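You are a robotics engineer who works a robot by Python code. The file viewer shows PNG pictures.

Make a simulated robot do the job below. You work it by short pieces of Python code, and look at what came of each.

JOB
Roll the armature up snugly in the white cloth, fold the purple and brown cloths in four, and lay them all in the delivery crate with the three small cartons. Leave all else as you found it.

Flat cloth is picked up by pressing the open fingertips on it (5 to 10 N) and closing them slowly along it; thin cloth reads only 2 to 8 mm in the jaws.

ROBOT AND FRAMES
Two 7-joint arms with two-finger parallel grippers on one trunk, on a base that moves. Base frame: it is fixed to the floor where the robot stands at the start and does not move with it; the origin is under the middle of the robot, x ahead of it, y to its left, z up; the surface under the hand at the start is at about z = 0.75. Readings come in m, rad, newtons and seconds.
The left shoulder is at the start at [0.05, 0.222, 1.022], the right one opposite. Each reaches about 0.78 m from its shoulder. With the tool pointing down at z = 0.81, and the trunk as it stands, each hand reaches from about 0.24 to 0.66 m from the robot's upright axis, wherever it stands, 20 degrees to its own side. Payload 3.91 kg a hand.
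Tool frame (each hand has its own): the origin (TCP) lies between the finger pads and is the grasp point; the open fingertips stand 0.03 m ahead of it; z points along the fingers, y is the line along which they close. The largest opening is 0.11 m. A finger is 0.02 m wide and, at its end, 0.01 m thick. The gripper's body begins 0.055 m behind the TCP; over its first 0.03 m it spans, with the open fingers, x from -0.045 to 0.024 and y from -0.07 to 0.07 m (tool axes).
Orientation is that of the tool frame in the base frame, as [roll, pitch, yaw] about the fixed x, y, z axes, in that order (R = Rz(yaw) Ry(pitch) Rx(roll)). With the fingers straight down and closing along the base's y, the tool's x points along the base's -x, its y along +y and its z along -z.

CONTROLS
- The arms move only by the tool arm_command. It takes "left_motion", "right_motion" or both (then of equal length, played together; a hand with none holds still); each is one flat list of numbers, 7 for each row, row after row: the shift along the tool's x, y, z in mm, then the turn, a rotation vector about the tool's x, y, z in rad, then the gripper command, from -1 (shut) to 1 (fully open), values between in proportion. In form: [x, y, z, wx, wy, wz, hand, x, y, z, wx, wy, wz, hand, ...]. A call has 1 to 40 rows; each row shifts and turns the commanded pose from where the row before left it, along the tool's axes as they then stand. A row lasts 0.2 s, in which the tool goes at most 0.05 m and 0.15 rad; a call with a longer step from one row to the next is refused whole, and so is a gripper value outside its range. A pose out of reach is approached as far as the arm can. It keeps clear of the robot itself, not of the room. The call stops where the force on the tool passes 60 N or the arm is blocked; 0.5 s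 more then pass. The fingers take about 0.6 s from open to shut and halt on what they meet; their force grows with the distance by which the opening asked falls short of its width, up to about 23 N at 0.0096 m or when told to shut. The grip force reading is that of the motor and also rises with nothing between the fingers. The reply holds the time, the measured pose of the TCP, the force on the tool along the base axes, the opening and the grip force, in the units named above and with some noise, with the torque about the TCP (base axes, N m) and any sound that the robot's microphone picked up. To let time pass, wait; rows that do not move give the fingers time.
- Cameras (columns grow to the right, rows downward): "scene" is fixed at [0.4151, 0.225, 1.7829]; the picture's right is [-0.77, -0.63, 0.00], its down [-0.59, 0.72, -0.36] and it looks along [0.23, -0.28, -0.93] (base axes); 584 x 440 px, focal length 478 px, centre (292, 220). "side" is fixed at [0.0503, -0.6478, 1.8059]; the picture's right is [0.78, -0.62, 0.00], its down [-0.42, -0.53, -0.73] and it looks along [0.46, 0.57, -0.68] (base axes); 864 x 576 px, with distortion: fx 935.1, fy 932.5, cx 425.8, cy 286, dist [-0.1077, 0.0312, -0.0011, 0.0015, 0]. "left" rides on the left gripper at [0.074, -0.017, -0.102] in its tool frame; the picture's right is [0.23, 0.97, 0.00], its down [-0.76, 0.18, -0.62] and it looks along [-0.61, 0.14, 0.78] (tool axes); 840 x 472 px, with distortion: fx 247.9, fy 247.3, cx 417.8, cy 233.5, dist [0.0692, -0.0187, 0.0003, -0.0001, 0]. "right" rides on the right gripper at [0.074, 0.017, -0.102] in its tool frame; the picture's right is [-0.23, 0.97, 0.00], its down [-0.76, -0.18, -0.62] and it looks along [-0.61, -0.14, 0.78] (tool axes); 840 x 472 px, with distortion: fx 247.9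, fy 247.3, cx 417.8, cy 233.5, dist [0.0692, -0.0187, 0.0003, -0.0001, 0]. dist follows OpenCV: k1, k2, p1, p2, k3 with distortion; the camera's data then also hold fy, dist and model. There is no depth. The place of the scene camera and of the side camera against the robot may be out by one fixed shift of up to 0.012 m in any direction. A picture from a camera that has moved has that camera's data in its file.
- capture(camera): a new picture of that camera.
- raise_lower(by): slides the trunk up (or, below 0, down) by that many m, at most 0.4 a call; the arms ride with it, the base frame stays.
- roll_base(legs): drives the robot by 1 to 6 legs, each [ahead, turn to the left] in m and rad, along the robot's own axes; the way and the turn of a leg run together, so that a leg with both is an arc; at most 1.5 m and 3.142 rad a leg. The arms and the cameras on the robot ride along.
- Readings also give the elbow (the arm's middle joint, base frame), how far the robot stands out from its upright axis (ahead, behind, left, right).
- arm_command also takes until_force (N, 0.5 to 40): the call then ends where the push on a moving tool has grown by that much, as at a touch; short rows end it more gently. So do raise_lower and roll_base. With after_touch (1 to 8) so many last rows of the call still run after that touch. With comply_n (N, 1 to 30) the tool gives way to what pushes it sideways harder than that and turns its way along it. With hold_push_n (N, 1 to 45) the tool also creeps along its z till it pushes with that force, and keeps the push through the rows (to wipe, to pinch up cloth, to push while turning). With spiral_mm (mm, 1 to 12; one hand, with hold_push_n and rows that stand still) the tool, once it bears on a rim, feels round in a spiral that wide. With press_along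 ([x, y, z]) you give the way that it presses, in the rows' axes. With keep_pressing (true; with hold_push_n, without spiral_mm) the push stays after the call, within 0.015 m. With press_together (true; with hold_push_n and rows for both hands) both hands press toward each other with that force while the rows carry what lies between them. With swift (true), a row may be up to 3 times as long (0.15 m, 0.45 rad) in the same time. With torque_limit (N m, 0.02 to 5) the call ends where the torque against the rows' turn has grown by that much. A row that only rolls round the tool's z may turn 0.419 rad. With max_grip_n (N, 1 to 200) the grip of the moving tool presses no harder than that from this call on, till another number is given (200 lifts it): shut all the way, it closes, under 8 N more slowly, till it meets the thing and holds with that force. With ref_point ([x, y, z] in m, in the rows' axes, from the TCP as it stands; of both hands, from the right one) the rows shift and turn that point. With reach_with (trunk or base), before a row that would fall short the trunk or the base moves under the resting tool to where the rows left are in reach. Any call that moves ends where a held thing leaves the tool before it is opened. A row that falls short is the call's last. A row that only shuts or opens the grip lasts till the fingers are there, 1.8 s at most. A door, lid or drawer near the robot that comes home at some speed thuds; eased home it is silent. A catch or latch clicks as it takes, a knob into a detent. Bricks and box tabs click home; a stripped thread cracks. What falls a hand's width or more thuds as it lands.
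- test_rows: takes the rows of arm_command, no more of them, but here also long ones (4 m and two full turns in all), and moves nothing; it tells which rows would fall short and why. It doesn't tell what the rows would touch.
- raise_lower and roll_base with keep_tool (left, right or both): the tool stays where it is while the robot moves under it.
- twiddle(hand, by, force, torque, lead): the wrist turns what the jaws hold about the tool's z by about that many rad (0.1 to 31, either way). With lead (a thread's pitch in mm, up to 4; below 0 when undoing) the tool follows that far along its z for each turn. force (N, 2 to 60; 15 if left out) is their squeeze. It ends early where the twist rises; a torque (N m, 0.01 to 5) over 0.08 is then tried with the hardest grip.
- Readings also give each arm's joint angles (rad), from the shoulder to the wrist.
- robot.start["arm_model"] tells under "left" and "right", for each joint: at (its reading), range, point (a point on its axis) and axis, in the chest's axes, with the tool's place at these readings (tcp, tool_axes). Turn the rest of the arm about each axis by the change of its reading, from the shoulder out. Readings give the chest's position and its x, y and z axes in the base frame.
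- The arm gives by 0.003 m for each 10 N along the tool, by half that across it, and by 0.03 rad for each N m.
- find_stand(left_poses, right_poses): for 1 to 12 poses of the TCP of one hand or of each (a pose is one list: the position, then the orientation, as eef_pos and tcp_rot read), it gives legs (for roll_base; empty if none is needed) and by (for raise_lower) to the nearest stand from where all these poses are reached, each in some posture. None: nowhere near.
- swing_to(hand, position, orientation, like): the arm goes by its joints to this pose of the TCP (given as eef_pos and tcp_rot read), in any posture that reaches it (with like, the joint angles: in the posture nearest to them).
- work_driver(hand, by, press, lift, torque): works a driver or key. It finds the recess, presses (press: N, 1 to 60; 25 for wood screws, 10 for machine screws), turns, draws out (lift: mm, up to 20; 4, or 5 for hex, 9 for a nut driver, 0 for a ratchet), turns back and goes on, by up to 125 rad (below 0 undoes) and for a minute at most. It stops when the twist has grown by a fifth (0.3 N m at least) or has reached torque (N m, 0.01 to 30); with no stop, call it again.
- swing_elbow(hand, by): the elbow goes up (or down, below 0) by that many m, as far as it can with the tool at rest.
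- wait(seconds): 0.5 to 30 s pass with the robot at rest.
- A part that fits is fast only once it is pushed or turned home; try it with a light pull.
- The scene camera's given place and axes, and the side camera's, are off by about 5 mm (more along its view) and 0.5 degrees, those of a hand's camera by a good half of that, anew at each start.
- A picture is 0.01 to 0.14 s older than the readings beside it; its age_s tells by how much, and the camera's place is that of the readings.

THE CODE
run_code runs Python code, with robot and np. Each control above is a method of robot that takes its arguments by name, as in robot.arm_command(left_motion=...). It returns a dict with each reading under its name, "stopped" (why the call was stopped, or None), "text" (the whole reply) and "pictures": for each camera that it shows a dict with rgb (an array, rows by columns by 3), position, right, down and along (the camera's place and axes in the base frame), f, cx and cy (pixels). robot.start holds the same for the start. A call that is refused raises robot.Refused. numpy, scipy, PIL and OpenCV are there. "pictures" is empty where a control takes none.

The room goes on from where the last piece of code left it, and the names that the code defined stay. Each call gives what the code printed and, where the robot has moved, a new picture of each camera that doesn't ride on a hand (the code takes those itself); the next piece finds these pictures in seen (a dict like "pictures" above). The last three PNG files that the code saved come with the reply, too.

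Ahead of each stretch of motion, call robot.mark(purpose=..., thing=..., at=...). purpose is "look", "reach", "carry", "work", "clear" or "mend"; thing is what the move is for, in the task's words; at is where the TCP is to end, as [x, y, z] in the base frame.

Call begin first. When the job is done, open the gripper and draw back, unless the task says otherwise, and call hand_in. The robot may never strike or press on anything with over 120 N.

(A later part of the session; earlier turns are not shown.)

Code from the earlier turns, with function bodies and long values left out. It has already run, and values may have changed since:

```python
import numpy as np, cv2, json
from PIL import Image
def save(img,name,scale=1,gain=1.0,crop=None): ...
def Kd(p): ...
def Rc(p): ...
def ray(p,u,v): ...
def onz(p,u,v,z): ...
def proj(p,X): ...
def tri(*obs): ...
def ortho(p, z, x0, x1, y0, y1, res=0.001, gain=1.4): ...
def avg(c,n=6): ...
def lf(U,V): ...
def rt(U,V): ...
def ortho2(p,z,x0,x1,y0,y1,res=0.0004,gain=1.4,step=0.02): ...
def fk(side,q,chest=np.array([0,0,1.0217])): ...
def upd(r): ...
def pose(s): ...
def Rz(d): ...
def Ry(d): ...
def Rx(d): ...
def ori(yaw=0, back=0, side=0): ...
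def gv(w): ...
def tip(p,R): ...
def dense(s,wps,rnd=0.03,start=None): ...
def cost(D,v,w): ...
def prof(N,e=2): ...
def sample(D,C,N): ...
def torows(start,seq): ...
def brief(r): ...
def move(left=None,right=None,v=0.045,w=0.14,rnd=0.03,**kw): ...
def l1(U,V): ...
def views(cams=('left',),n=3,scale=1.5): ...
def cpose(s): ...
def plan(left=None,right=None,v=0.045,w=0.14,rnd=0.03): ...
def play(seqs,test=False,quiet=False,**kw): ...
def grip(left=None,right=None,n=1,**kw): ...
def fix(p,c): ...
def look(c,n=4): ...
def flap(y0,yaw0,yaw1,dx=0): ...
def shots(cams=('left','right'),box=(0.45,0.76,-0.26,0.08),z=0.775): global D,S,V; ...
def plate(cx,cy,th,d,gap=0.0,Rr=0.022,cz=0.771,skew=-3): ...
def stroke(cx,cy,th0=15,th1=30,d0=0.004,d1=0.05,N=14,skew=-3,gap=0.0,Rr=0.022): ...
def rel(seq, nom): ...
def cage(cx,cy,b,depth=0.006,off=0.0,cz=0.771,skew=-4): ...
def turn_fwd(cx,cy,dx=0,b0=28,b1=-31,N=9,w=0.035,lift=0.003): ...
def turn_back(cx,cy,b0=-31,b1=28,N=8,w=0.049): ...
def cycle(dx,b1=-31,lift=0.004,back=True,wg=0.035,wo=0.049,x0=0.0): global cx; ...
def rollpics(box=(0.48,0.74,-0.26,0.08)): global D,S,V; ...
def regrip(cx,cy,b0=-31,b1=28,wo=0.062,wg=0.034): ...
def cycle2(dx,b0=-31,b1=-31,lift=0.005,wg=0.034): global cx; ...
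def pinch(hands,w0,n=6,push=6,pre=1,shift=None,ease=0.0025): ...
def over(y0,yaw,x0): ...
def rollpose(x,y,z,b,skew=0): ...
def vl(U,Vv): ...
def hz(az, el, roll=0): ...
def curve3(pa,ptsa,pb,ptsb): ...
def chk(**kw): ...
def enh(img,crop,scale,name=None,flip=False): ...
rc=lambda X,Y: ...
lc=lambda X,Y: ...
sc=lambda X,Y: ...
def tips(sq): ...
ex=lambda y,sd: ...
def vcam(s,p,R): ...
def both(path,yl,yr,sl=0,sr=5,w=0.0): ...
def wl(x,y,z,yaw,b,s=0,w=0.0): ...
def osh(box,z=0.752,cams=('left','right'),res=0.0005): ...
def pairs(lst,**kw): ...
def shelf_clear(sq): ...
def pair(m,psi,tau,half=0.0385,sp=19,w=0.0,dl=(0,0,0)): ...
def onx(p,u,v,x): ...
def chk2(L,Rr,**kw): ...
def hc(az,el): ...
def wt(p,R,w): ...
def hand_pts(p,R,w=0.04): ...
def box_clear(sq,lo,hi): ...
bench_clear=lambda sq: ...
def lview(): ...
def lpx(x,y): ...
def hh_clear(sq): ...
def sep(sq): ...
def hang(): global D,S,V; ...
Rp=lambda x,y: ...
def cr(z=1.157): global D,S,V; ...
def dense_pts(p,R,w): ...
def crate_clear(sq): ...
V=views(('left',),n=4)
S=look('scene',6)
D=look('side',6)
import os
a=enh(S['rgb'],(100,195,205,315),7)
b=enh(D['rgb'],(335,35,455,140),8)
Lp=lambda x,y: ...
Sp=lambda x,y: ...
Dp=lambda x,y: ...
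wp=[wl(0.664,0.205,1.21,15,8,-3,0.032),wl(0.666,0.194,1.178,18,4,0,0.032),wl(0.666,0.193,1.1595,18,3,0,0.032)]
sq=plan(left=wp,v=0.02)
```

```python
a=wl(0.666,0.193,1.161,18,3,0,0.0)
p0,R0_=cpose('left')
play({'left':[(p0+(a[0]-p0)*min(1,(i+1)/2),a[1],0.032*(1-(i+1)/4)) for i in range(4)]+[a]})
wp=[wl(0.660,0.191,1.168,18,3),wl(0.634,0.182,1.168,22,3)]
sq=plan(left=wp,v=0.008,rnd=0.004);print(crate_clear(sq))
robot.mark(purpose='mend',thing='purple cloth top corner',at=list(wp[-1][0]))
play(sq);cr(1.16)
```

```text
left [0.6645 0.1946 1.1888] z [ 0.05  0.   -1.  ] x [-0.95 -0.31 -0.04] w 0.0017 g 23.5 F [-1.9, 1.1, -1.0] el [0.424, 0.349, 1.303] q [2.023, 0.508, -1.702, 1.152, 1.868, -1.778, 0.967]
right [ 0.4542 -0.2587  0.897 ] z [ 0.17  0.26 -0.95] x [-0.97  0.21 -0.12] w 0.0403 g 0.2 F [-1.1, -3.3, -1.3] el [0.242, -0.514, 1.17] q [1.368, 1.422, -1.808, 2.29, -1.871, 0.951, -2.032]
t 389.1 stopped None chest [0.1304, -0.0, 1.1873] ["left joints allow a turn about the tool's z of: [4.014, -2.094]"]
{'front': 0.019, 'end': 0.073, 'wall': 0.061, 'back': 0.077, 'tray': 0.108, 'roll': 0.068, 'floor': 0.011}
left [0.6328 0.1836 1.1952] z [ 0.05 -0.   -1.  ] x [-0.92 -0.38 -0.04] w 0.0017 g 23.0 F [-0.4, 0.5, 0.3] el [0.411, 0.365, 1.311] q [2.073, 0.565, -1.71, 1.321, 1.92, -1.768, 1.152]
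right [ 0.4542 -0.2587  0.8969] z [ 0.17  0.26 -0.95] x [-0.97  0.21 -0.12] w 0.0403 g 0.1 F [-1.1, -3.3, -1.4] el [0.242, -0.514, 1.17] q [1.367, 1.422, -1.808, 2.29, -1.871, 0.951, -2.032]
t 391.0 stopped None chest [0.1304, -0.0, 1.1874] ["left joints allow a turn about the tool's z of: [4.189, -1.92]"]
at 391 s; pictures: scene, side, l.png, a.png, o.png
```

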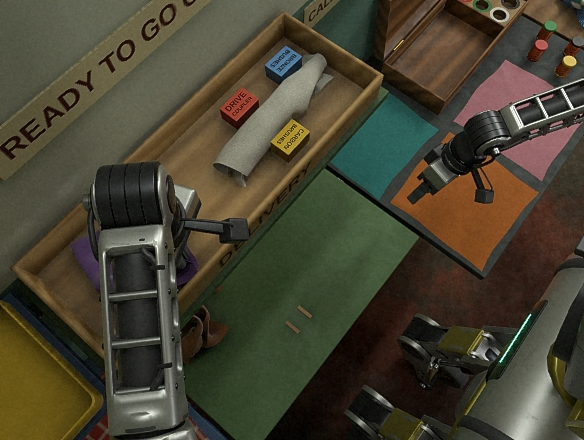

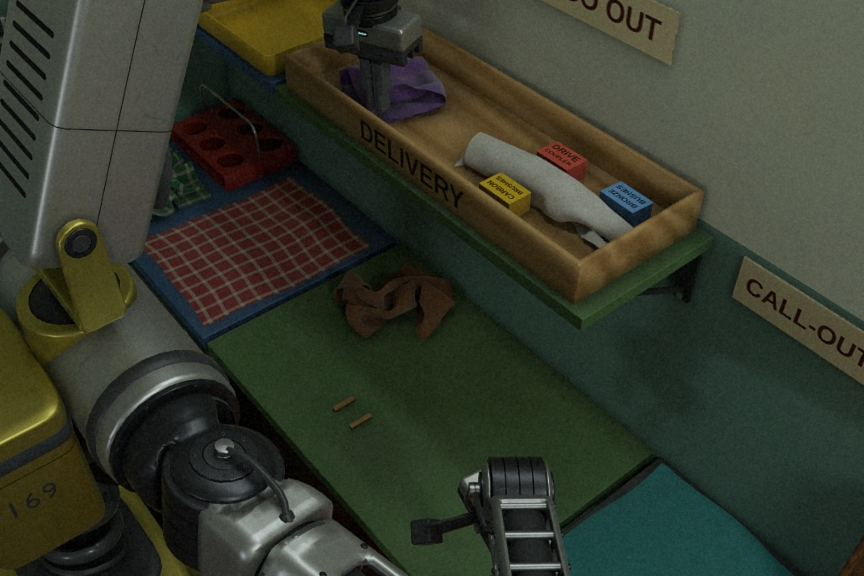

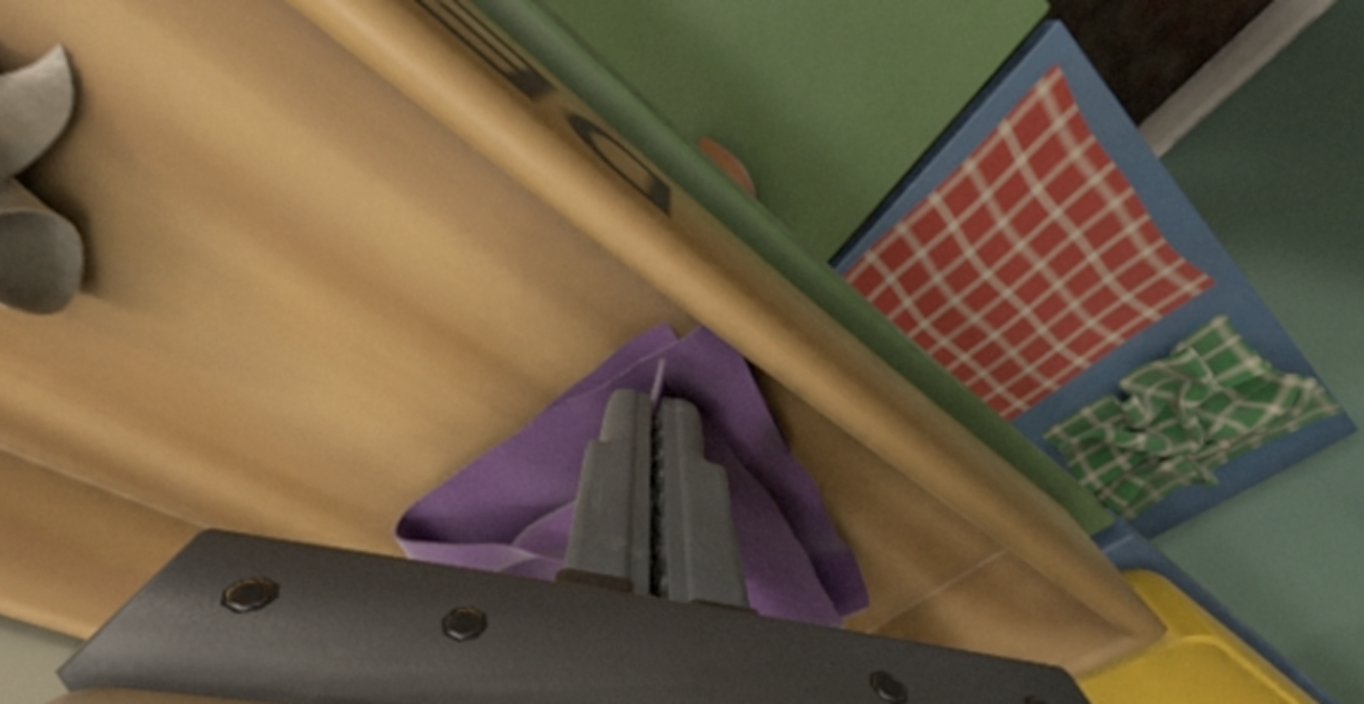

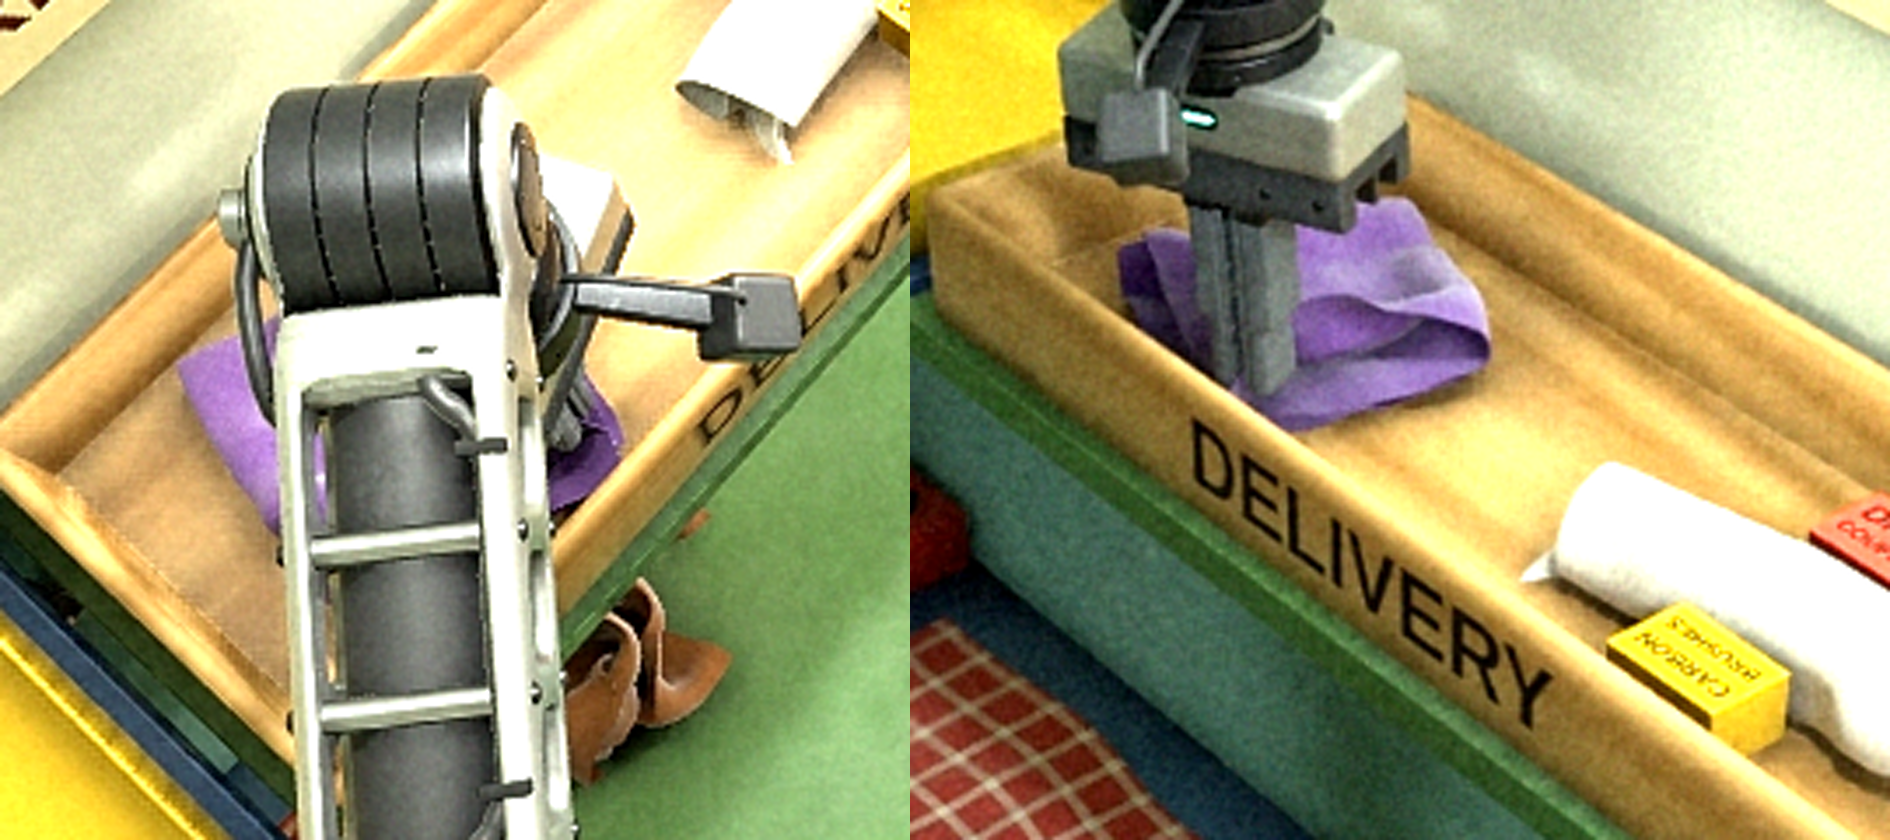

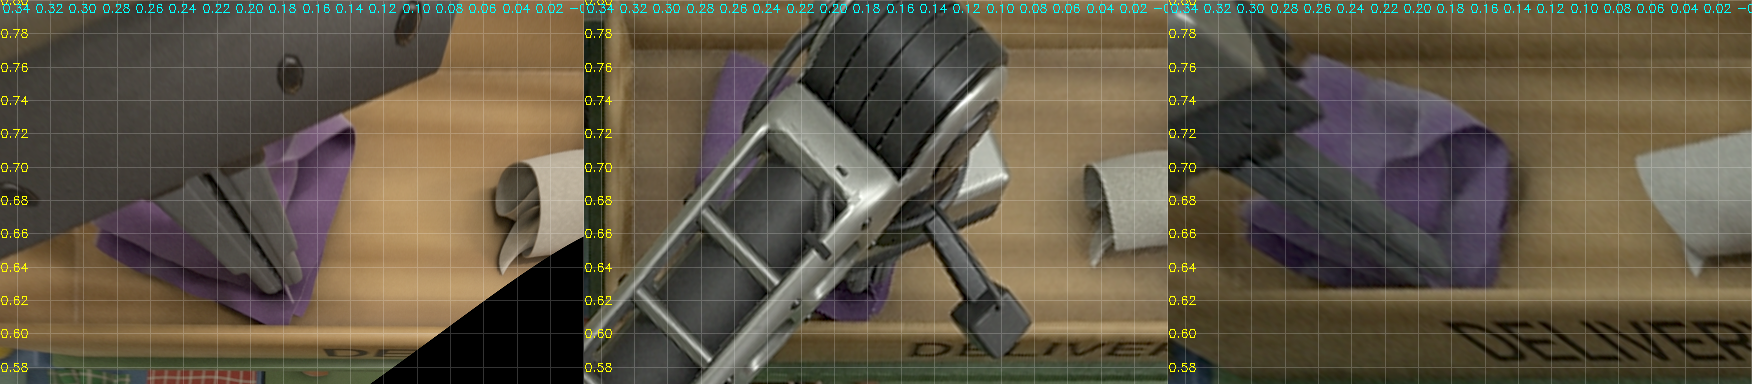

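```python
off=[wl(0.634,0.181,1.19,22,3,0,0.026),wl(0.62,0.20,1.25,10,10,0,0.035),wl(0.53,0.26,1.27,0,15,-5,0.04)]
robot.mark(purpose='clear',thing='purple cloth',at=list(off[-1][0]))
grip(left=0.024,quiet=True)
sq=plan(left=off,v=0.03);t=play(sq,test=True);print(crate_clear(sq))
play(sq);cr(1.16)
```

```text
9 rows: every row is in reach
{'front': 0.015, 'end': 0.089, 'wall': 0.088, 'back': 0.107, 'tray': 0.114, 'roll': 0.076, 'floor': 0.027}
left [0.5222 0.2631 1.2966] z [ 0.26 -0.08 -0.96] x [-0.97 -0.03 -0.26] w 0.0377 g 0.0 F [0.2, 0.6, -1.1] el [0.314, 0.456, 1.316] q [2.34, 0.967, -1.55, 1.695, 1.993, -1.901, 0.85]
right [ 0.4542 -0.2587  0.897 ] z [ 0.17  0.26 -0.95] x [-0.97  0.21 -0.12] w 0.0403 g 0.0 F [0.3, -3.5, -1.3] el [0.241, -0.514, 1.17] q [1.368, 1.422, -1.808, 2.292, -1.869, 0.953, -2.032]
t 394.0 stopped None chest [0.1304, -0.0, 1.1871] ["left joints allow a turn about the tool's z of: [3.84, -2.269]"]
at 394 s; pictures: scene, side, l.png, a.png, o.png
```

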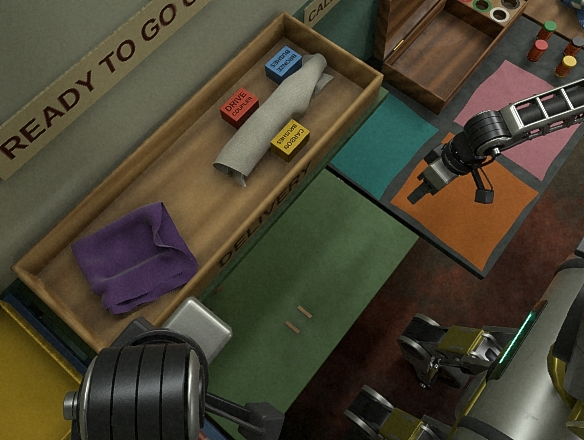

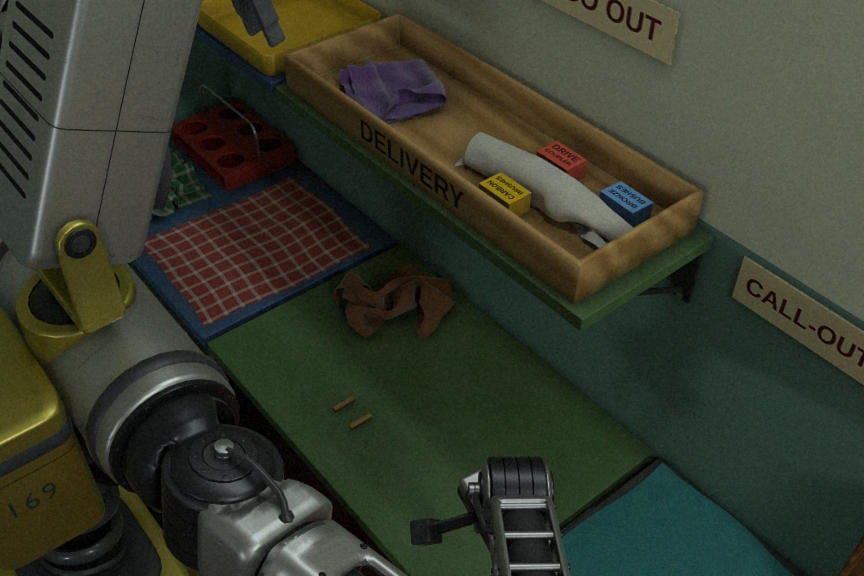

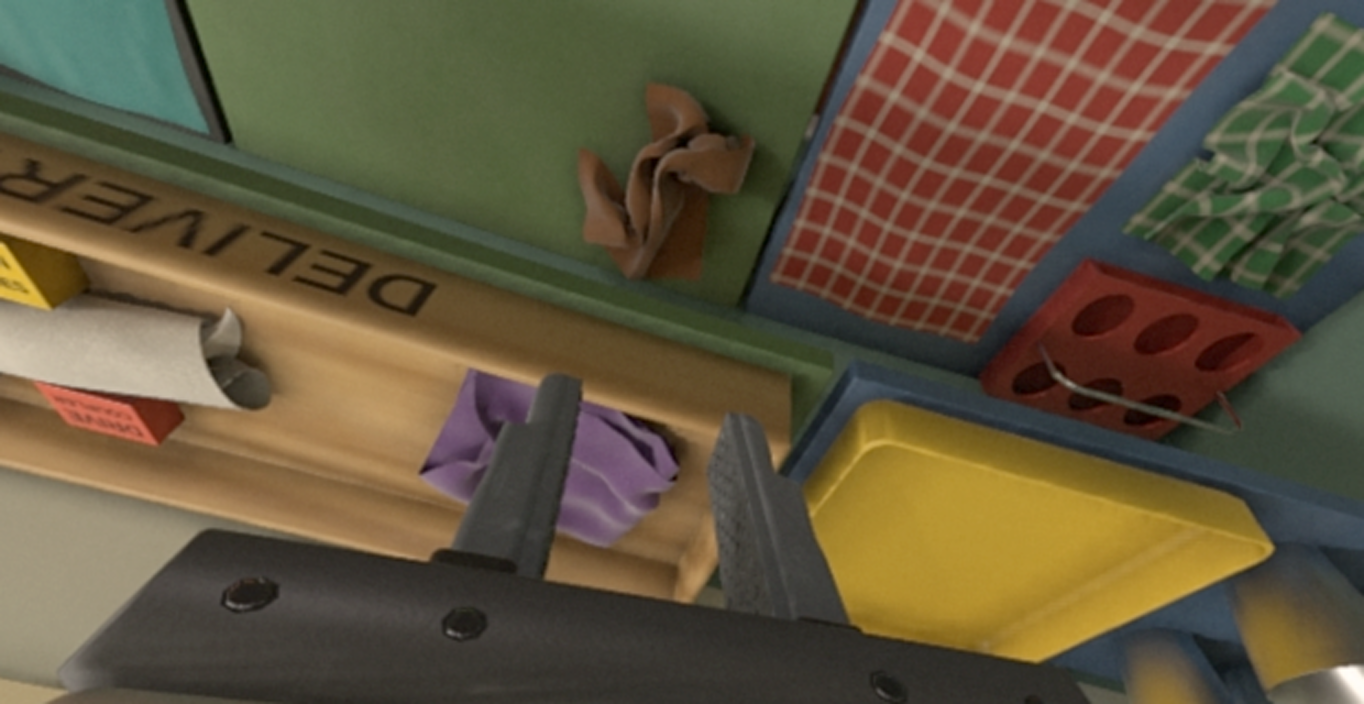

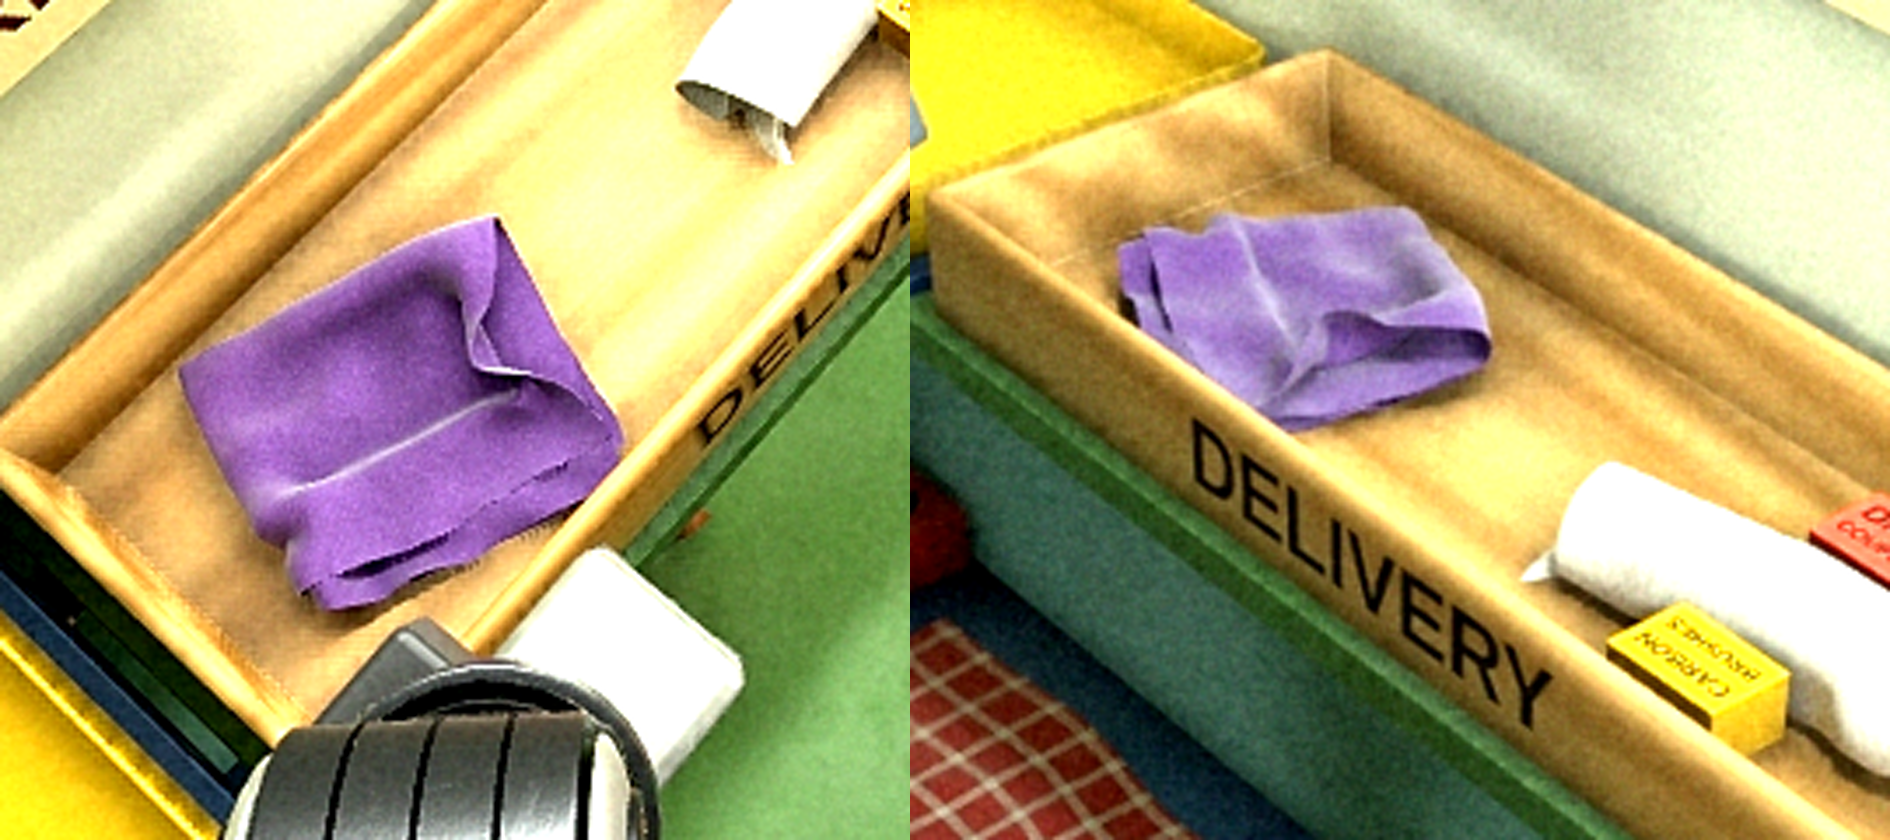

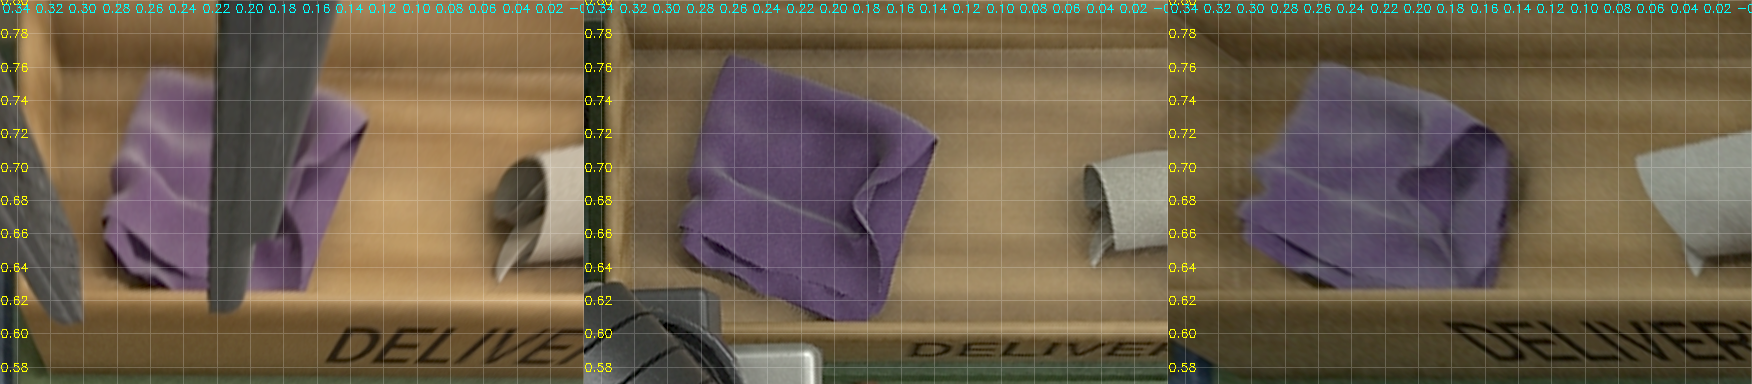

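```python
V=views(('left','right'),n=6);S=look('scene',6);D=look('side',8)
def enb(img,crop,scale):
    a=img[crop[1]:crop[3],crop[0]:crop[2]].astype(float)
    m=(a[...,0]>a[...,1]*1.15)&(a[...,1]>a[...,2]*1.1)
    if m.sum()<50:m=np.ones_like(m)
    lo,hi=np.percentile(a[...,0][m],[0.5,99.5])
    a=np.clip((a-lo*0.3)/(hi*1.05-lo*0.3),0,1)**0.9*255
    return cv2.resize(a.astype(np.uint8),None,fx=scale,fy=scale,interpolation=cv2.INTER_CUBIC)
Image.fromarray(np.hstack([enb(V['left']['rgb'],(370,30,475,135),7),enb(D['rgb'],(325,250,465,355),7)])).save('l.png')
print(proj(V['right'],[[0.68,0.22,0.76]]))
Image.fromarray(np.hstack([ortho2(p,0.757,0.57,0.80,0.10,0.35,0.0005) for p in(V['left'],S,D)])).save('o.png')
Image.fromarray(enb(V['right']['rgb'],(680,40,840,180),6)).save('a.png')
```

```text
[[762.64573328  92.73480993]]
at 394 s; pictures: l.png, o.png, a.png
```

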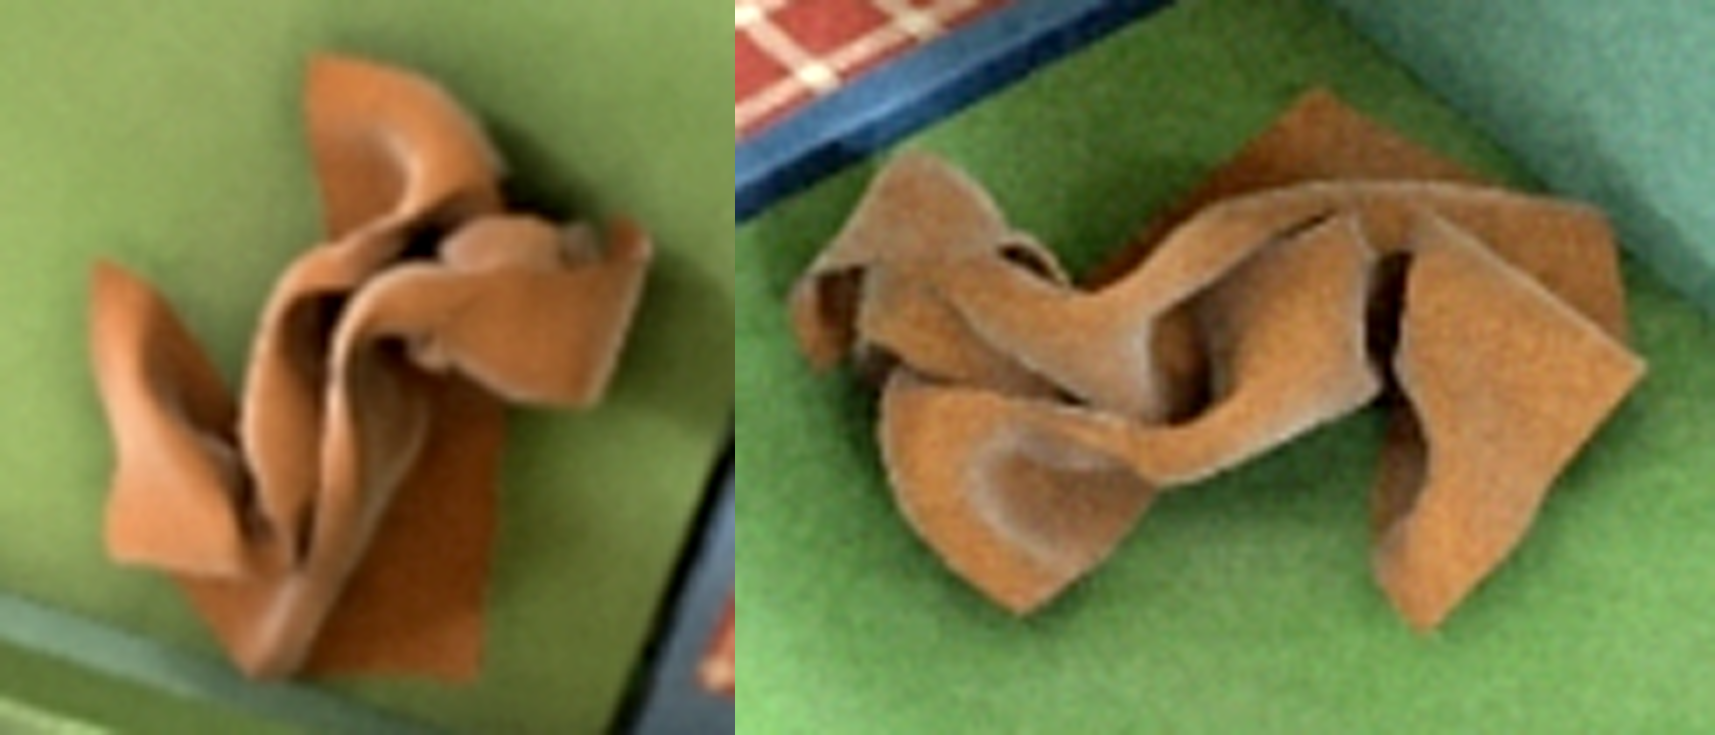

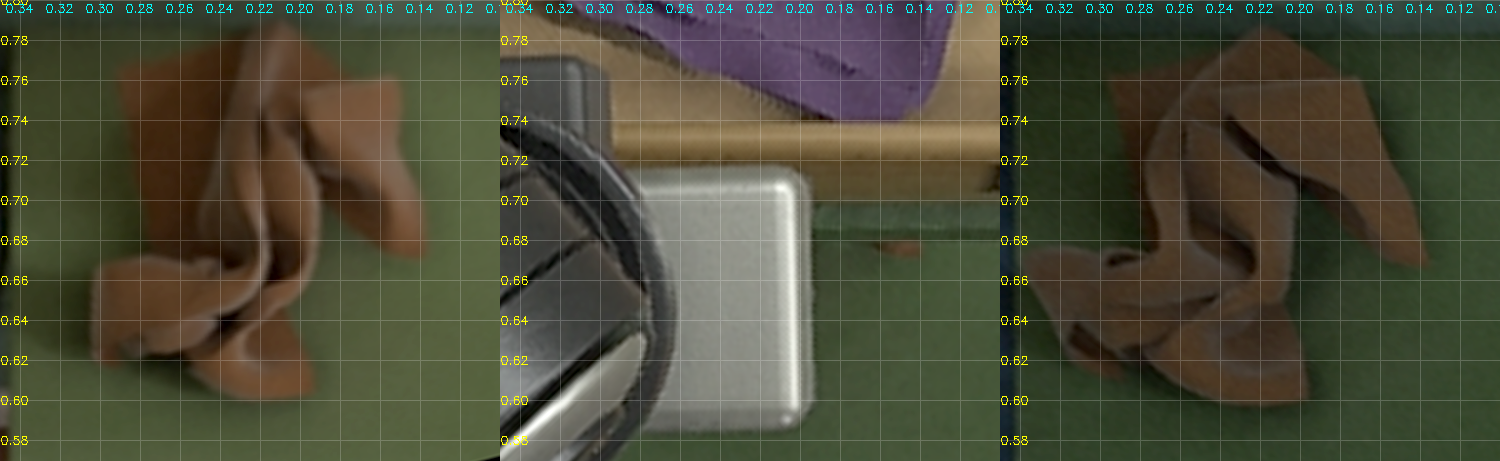

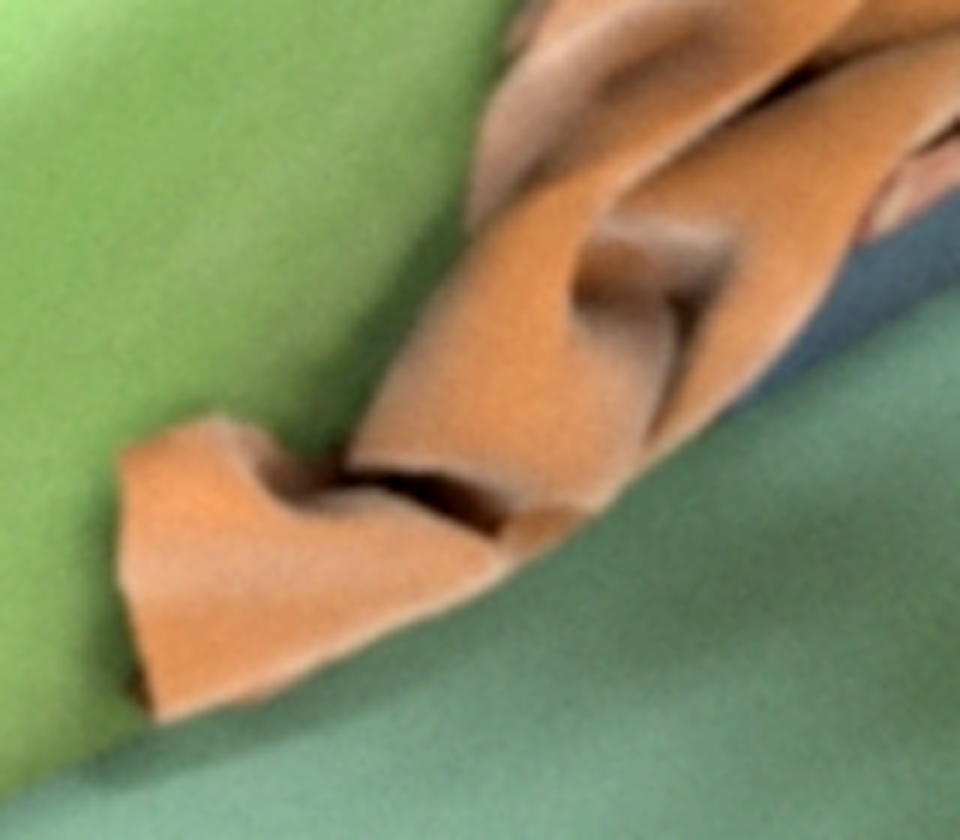

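```python
Lp=lambda x,y:(V['left'],370+x/7,30+y/7);Dp=lambda x,y:(D,325+(x-735)/7,250+y/7);Rp=lambda x,y:(V['right'],680+x/6,40+y/6)
for n,o in dict(K1=(Lp(478,680),Dp(1322,88)),K2=(Lp(110,560),Dp(1645,368),Rp(160,720)),K2far=(Lp(243,572),Dp(1420,210),Rp(500,560)),tipR=(Lp(100,260),Dp(1430,632),Rp(120,462)),midR=(Lp(120,455),Dp(1548,490),Rp(120,580)),
   K3=(Lp(312,55),Dp(1025,612)),K4a=(Lp(597,405),Dp(920,150)),K4b=(Lp(650,245),Dp(805,275)),far=(Lp(265,678),Dp(1605,212))).items():
    print(n,tri(*o))
```

```text
K1 (array([0.7643, 0.294 , 0.7568]), [0.0014, 0.0014])
K2 (array([0.7516, 0.1581, 0.7711]), [0.004, 0.0008, 0.0032])
K2far (array([0.7285, 0.2085, 0.7928]), [0.0063, 0.0039, 0.006])
tipR (array([0.6731, 0.1391, 0.7509]), [0.001, 0.0007, 0.0005])
midR (array([0.7215, 0.1559, 0.7524]), [0.0077, 0.0008, 0.0068])
K3 (array([0.6031, 0.195 , 0.7572]), [0.001, 0.001])
K4a (array([0.6518, 0.3012, 0.7939]), [0.0007, 0.0007])
K4b (array([0.6175, 0.3029, 0.772 ]), [0.0006, 0.0006])
far (array([0.7887, 0.2168, 0.7565]), [0.0007, 0.0007])
at 394 s; pictures: none, as the robot has not moved
```

```python
RK=Rz(65)@Rx(-10)@ori(-90)
print(RK[:,2].round(2))
wp=[wl(0.475,0.25,1.17,-5,10,-3,0.04),wl(0.47,0.24,0.96,-15,10,-3,0.04),wl(0.53,0.225,0.85,-22,14,-4,0.04),wt((0.605,0.212,0.80),RK,0.04)]
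sq=plan(left=wp,v=0.045);t=play(sq,test=True);print(shelf_clear(sq),hh_clear(sq))
if 'every row' in t['text'] and min(shelf_clear(sq).values())>0.015:
    robot.mark(purpose='reach',thing='brown cloth corner',at=list(wp[-1][0]))
    play(sq)
    V=views(('left',),n=4);S=look('scene',3);D=look('side',4)
    Image.fromarray(enb(V['left']['rgb'],(250,60,650,310),3.5)).save('l.png')
    Image.fromarray(np.hstack([ortho2(p,0.755,0.56,0.72,0.14,0.32,0.0003) for p in(V['left'],D)])).save('o.png')
```

```text
[ 0.16 -0.07 -0.98]
14 rows: every row is in reach
{'left': np.float64(0.041)} 0.359
left [0.5995 0.2155 0.8266] z [ 0.15 -0.07 -0.99] x [-0.9   0.41 -0.17] w 0.0377 g 0.1 F [0.0, 0.6, 1.2] el [0.403, 0.418, 1.155] q [1.461, 0.777, -2.005, 1.651, 1.333, -0.922, 0.553]
right [ 0.4541 -0.2587  0.897 ] z [ 0.17  0.26 -0.95] x [-0.97  0.21 -0.12] w 0.0403 g 0.1 F [-1.6, -0.1, -1.8] el [0.242, -0.514, 1.17] q [1.367, 1.422, -1.81, 2.29, -1.871, 0.951, -2.032]
t 397.3 stopped None chest [0.1304, -0.0, 1.1876] ["left joints allow a turn about the tool's z of: [3.491, -2.443]"]
at 397 s; pictures: scene, side, l.png, o.png
```

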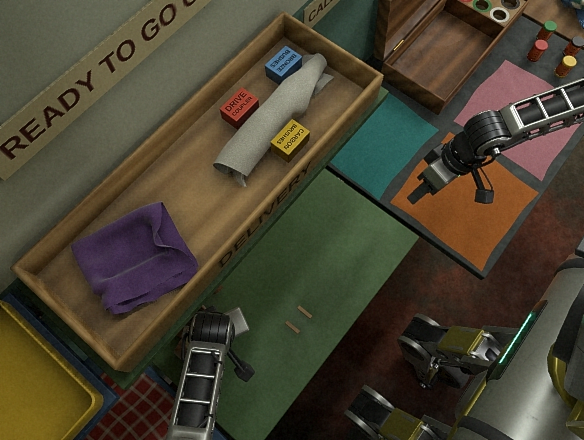

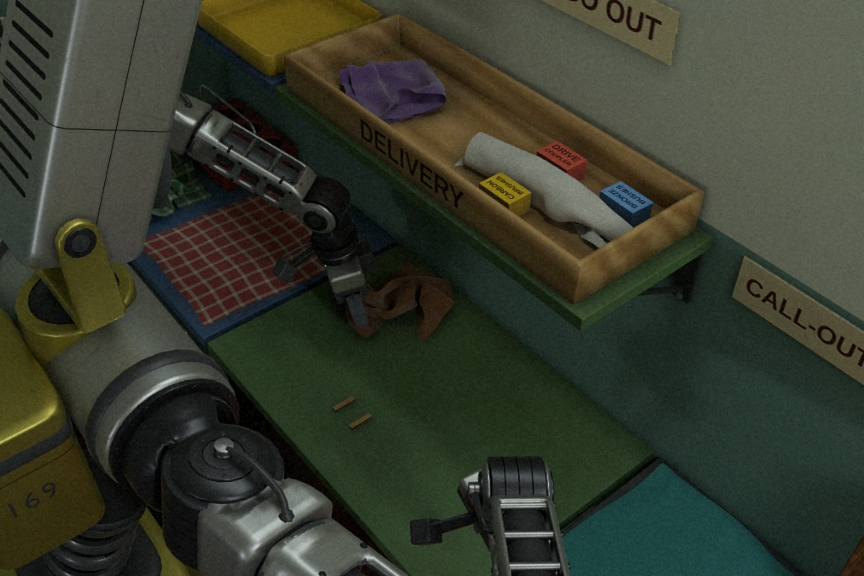

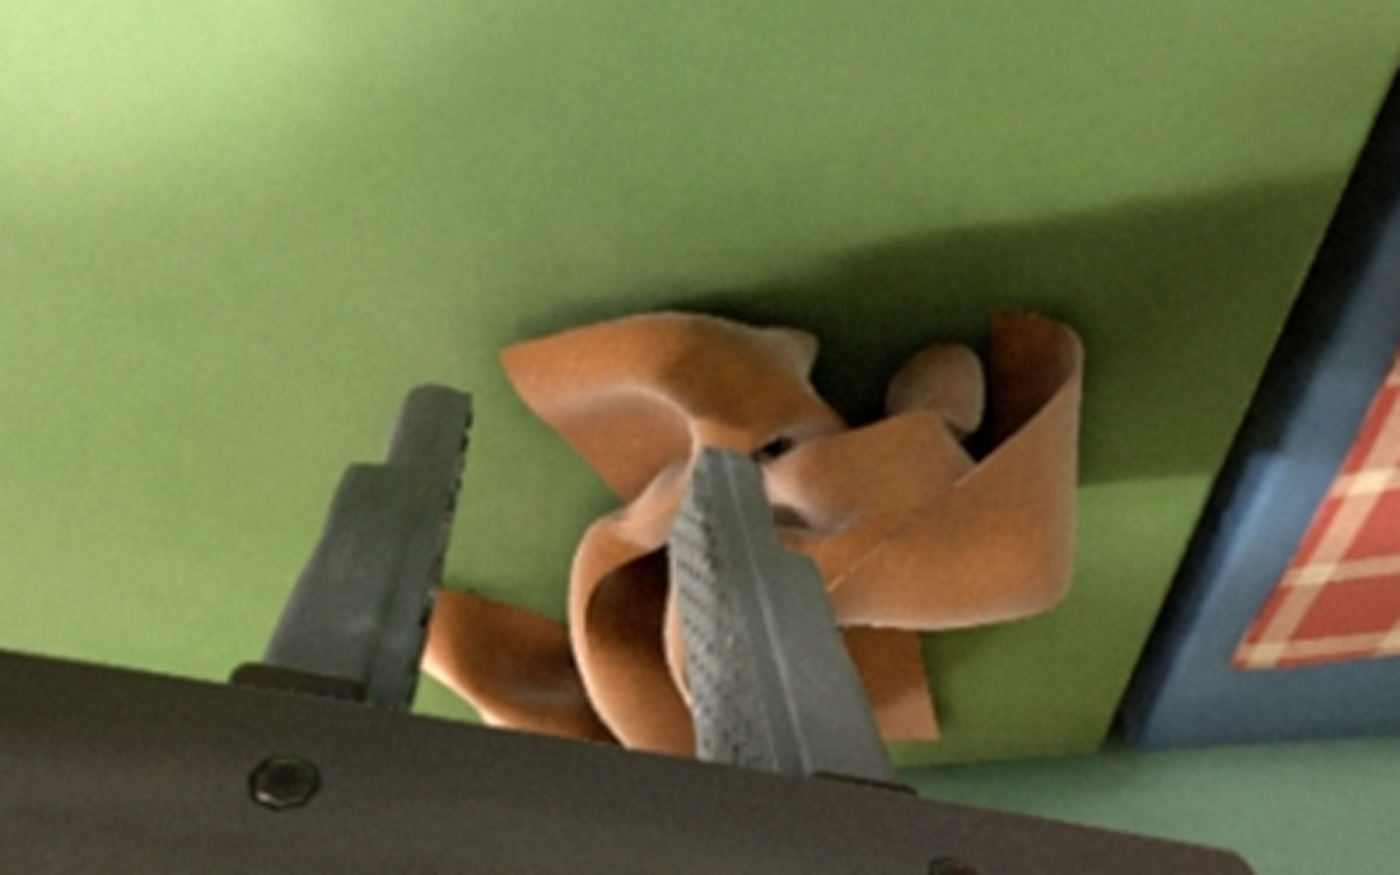

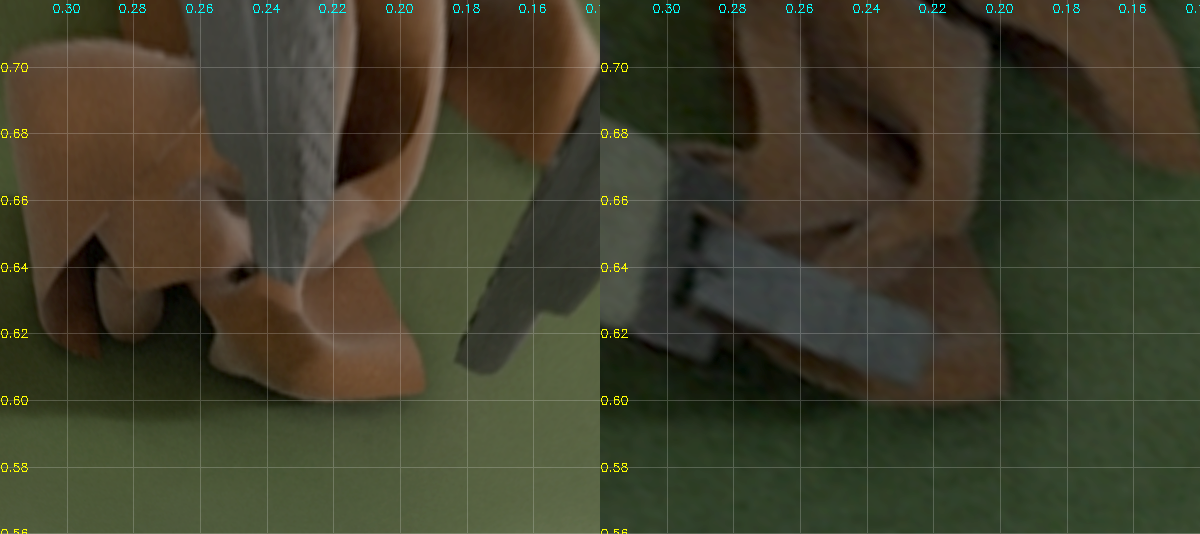

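```python
RK=Rz(62)@Rx(-10)@ori(-90)
wp=[wt((0.613,0.214,0.782),RK,0.04),wt((0.614,0.214,0.757),RK,0.04)]
robot.mark(purpose='reach',thing='brown cloth corner',at=list(wp[-1][0]))
move(left=wp,v=0.014,rnd=0.008,quiet=True)
r=pinch(['left'],0.04,n=6,push=6)
V=views(('left',),n=3);Image.fromarray(enb(V['left']['rgb'],(250,60,650,310),3.5)).save('l.png')
```

```text
left [0.6098 0.2172 0.7827] z [ 0.15 -0.08 -0.99] x [-0.87  0.46 -0.17] w 0.0029 g 7.5 F [-1.4, 0.1, 4.5] el [0.41, 0.403, 1.127] q [1.347, 0.714, -1.99, 1.496, 1.339, -0.841, 0.428]
right [ 0.4538 -0.2589  0.897 ] z [ 0.17  0.26 -0.95] x [-0.97  0.21 -0.12] w 0.0403 g 0.0 F [-1.1, -0.5, -2.2] el [0.242, -0.514, 1.17] q [1.367, 1.422, -1.81, 2.29, -1.871, 0.951, -2.032]
t 411.0 stopped None chest [0.1299, -0.0002, 1.1876] ["left joints allow a turn about the tool's z of: [3.491, -2.618]"]
left [0.6094 0.2174 0.7828] z [ 0.15 -0.08 -0.99] x [-0.87  0.46 -0.17] w 0.0029 g 7.5 F [-0.3, 1.3, 0.1] el [0.41, 0.404, 1.127] q [1.349, 0.716, -1.988, 1.497, 1.339, -0.845, 0.428]
right [ 0.4541 -0.2588  0.8971] z [ 0.17  0.26 -0.95] x [-0.97  0.21 -0.12] w 0.0403 g 0.0 F [-1.0, -0.5, -2.2] el [0.242, -0.514, 1.17] q [1.368, 1.422, -1.808, 2.29, -1.871, 0.951, -2.032]
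t 411.9 stopped None chest [0.1302, -0.0001, 1.1875] ["left joints allow a turn about the tool's z of: [3.491, -2.618]"]
at 412 s; pictures: scene, side, l.png
```

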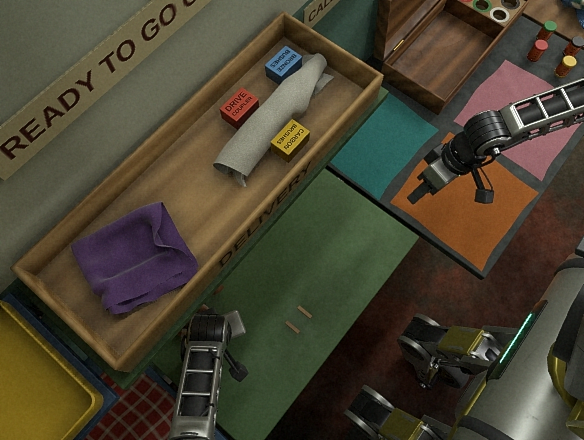

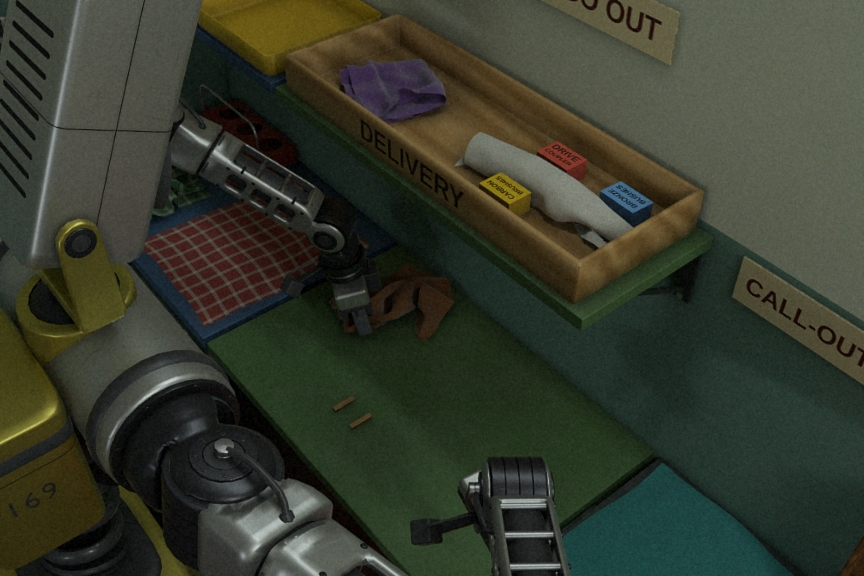

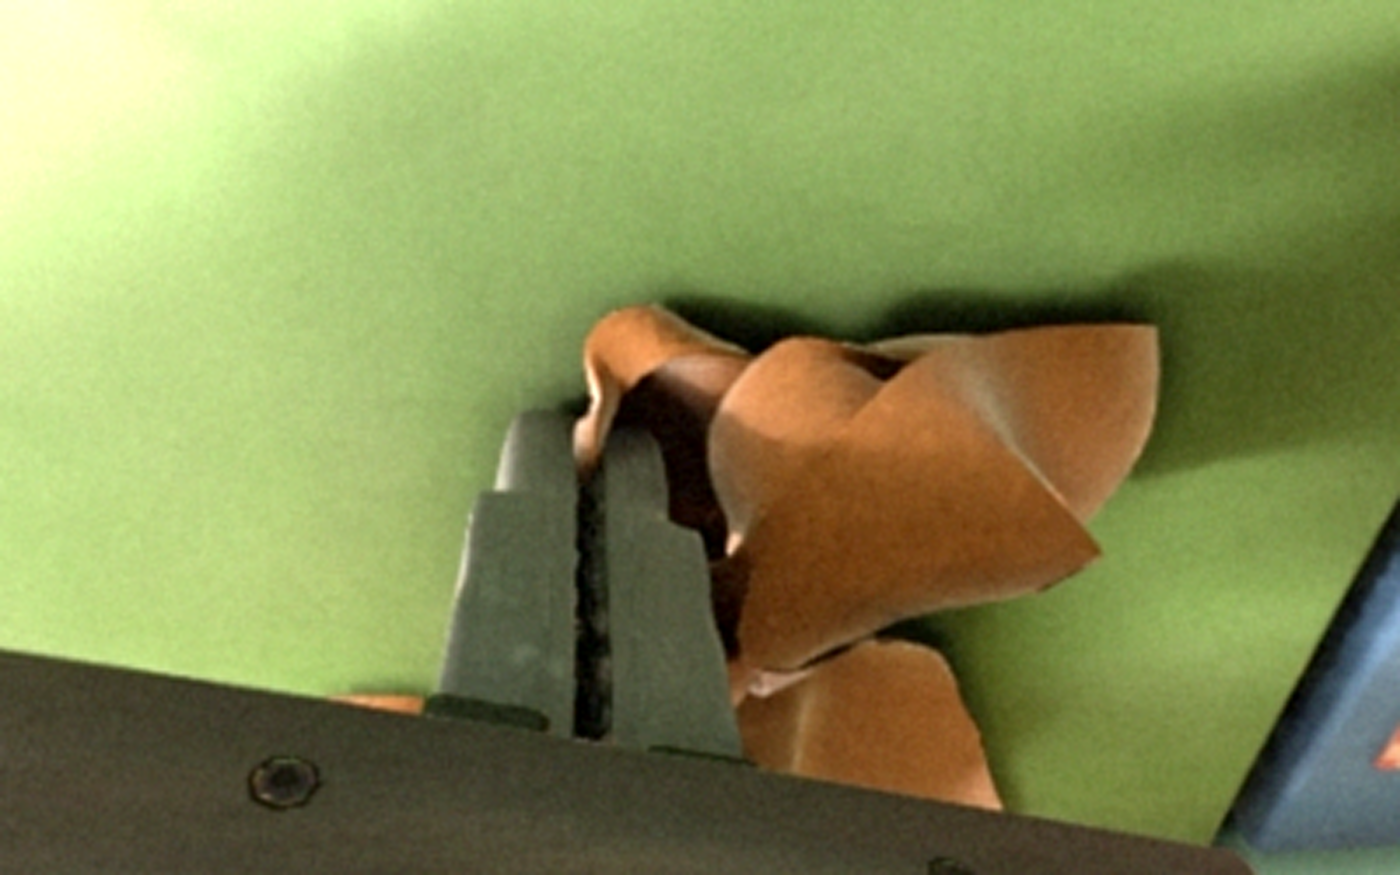

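```python
wlf=[wl(0.60,0.21,0.775,-30,9,-4),wl(0.53,0.175,0.785,-40,6,-8),wl(0.435,0.135,0.79,-50,3,-12)]
wr=[wl(0.52,-0.12,0.87,10,16,18,0.04),wl(0.58,0.0,0.85,25,20,22,0.04)]
sq=plan(left=wlf,right=wr,v=0.022);t=play(sq,test=True);print(shelf_clear(sq),hh_clear(sq))
if 'every row' in t['text'] and min(shelf_clear(sq).values())>0.015 and hh_clear(sq)>0.02:
    robot.mark(purpose='work',thing='brown cloth',at=list(wlf[-1][0]))
    play(sq)
    osh((0.40,0.80,0.0,0.34),z=0.757,res=0.0006)
```

```text
15 rows: every row is in reach
{'left': np.float64(0.074), 'right': np.float64(0.052)} 0.108
left [0.4334 0.1412 0.8178] z [ 0.06 -0.21 -0.98] x [-0.64  0.74 -0.19] w 0.0029 g 7.5 F [1.7, -0.3, 1.0] el [0.384, 0.434, 1.135] q [1.365, 0.85, -2.079, 2.176, 0.993, -0.922, 0.641]
right [ 0.5702 -0.0117  0.875 ] z [ 0.34  0.35 -0.87] x [-0.86 -0.27 -0.44] w 0.0403 g 0.0 F [-0.1, 0.4, -0.5] el [0.44, -0.35, 1.114] q [1.307, 0.51, -1.761, 1.852, -2.243, 0.932, -1.944]
t 415.3 stopped None chest [0.1305, -0.0001, 1.1874] ["left joints allow a turn about the tool's z of: [4.014, -2.618]", "right joints allow a turn about the tool's z of: [5.934, -1.92]"]
at 415 s; pictures: scene, side, l.png, a.png, o.png
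```

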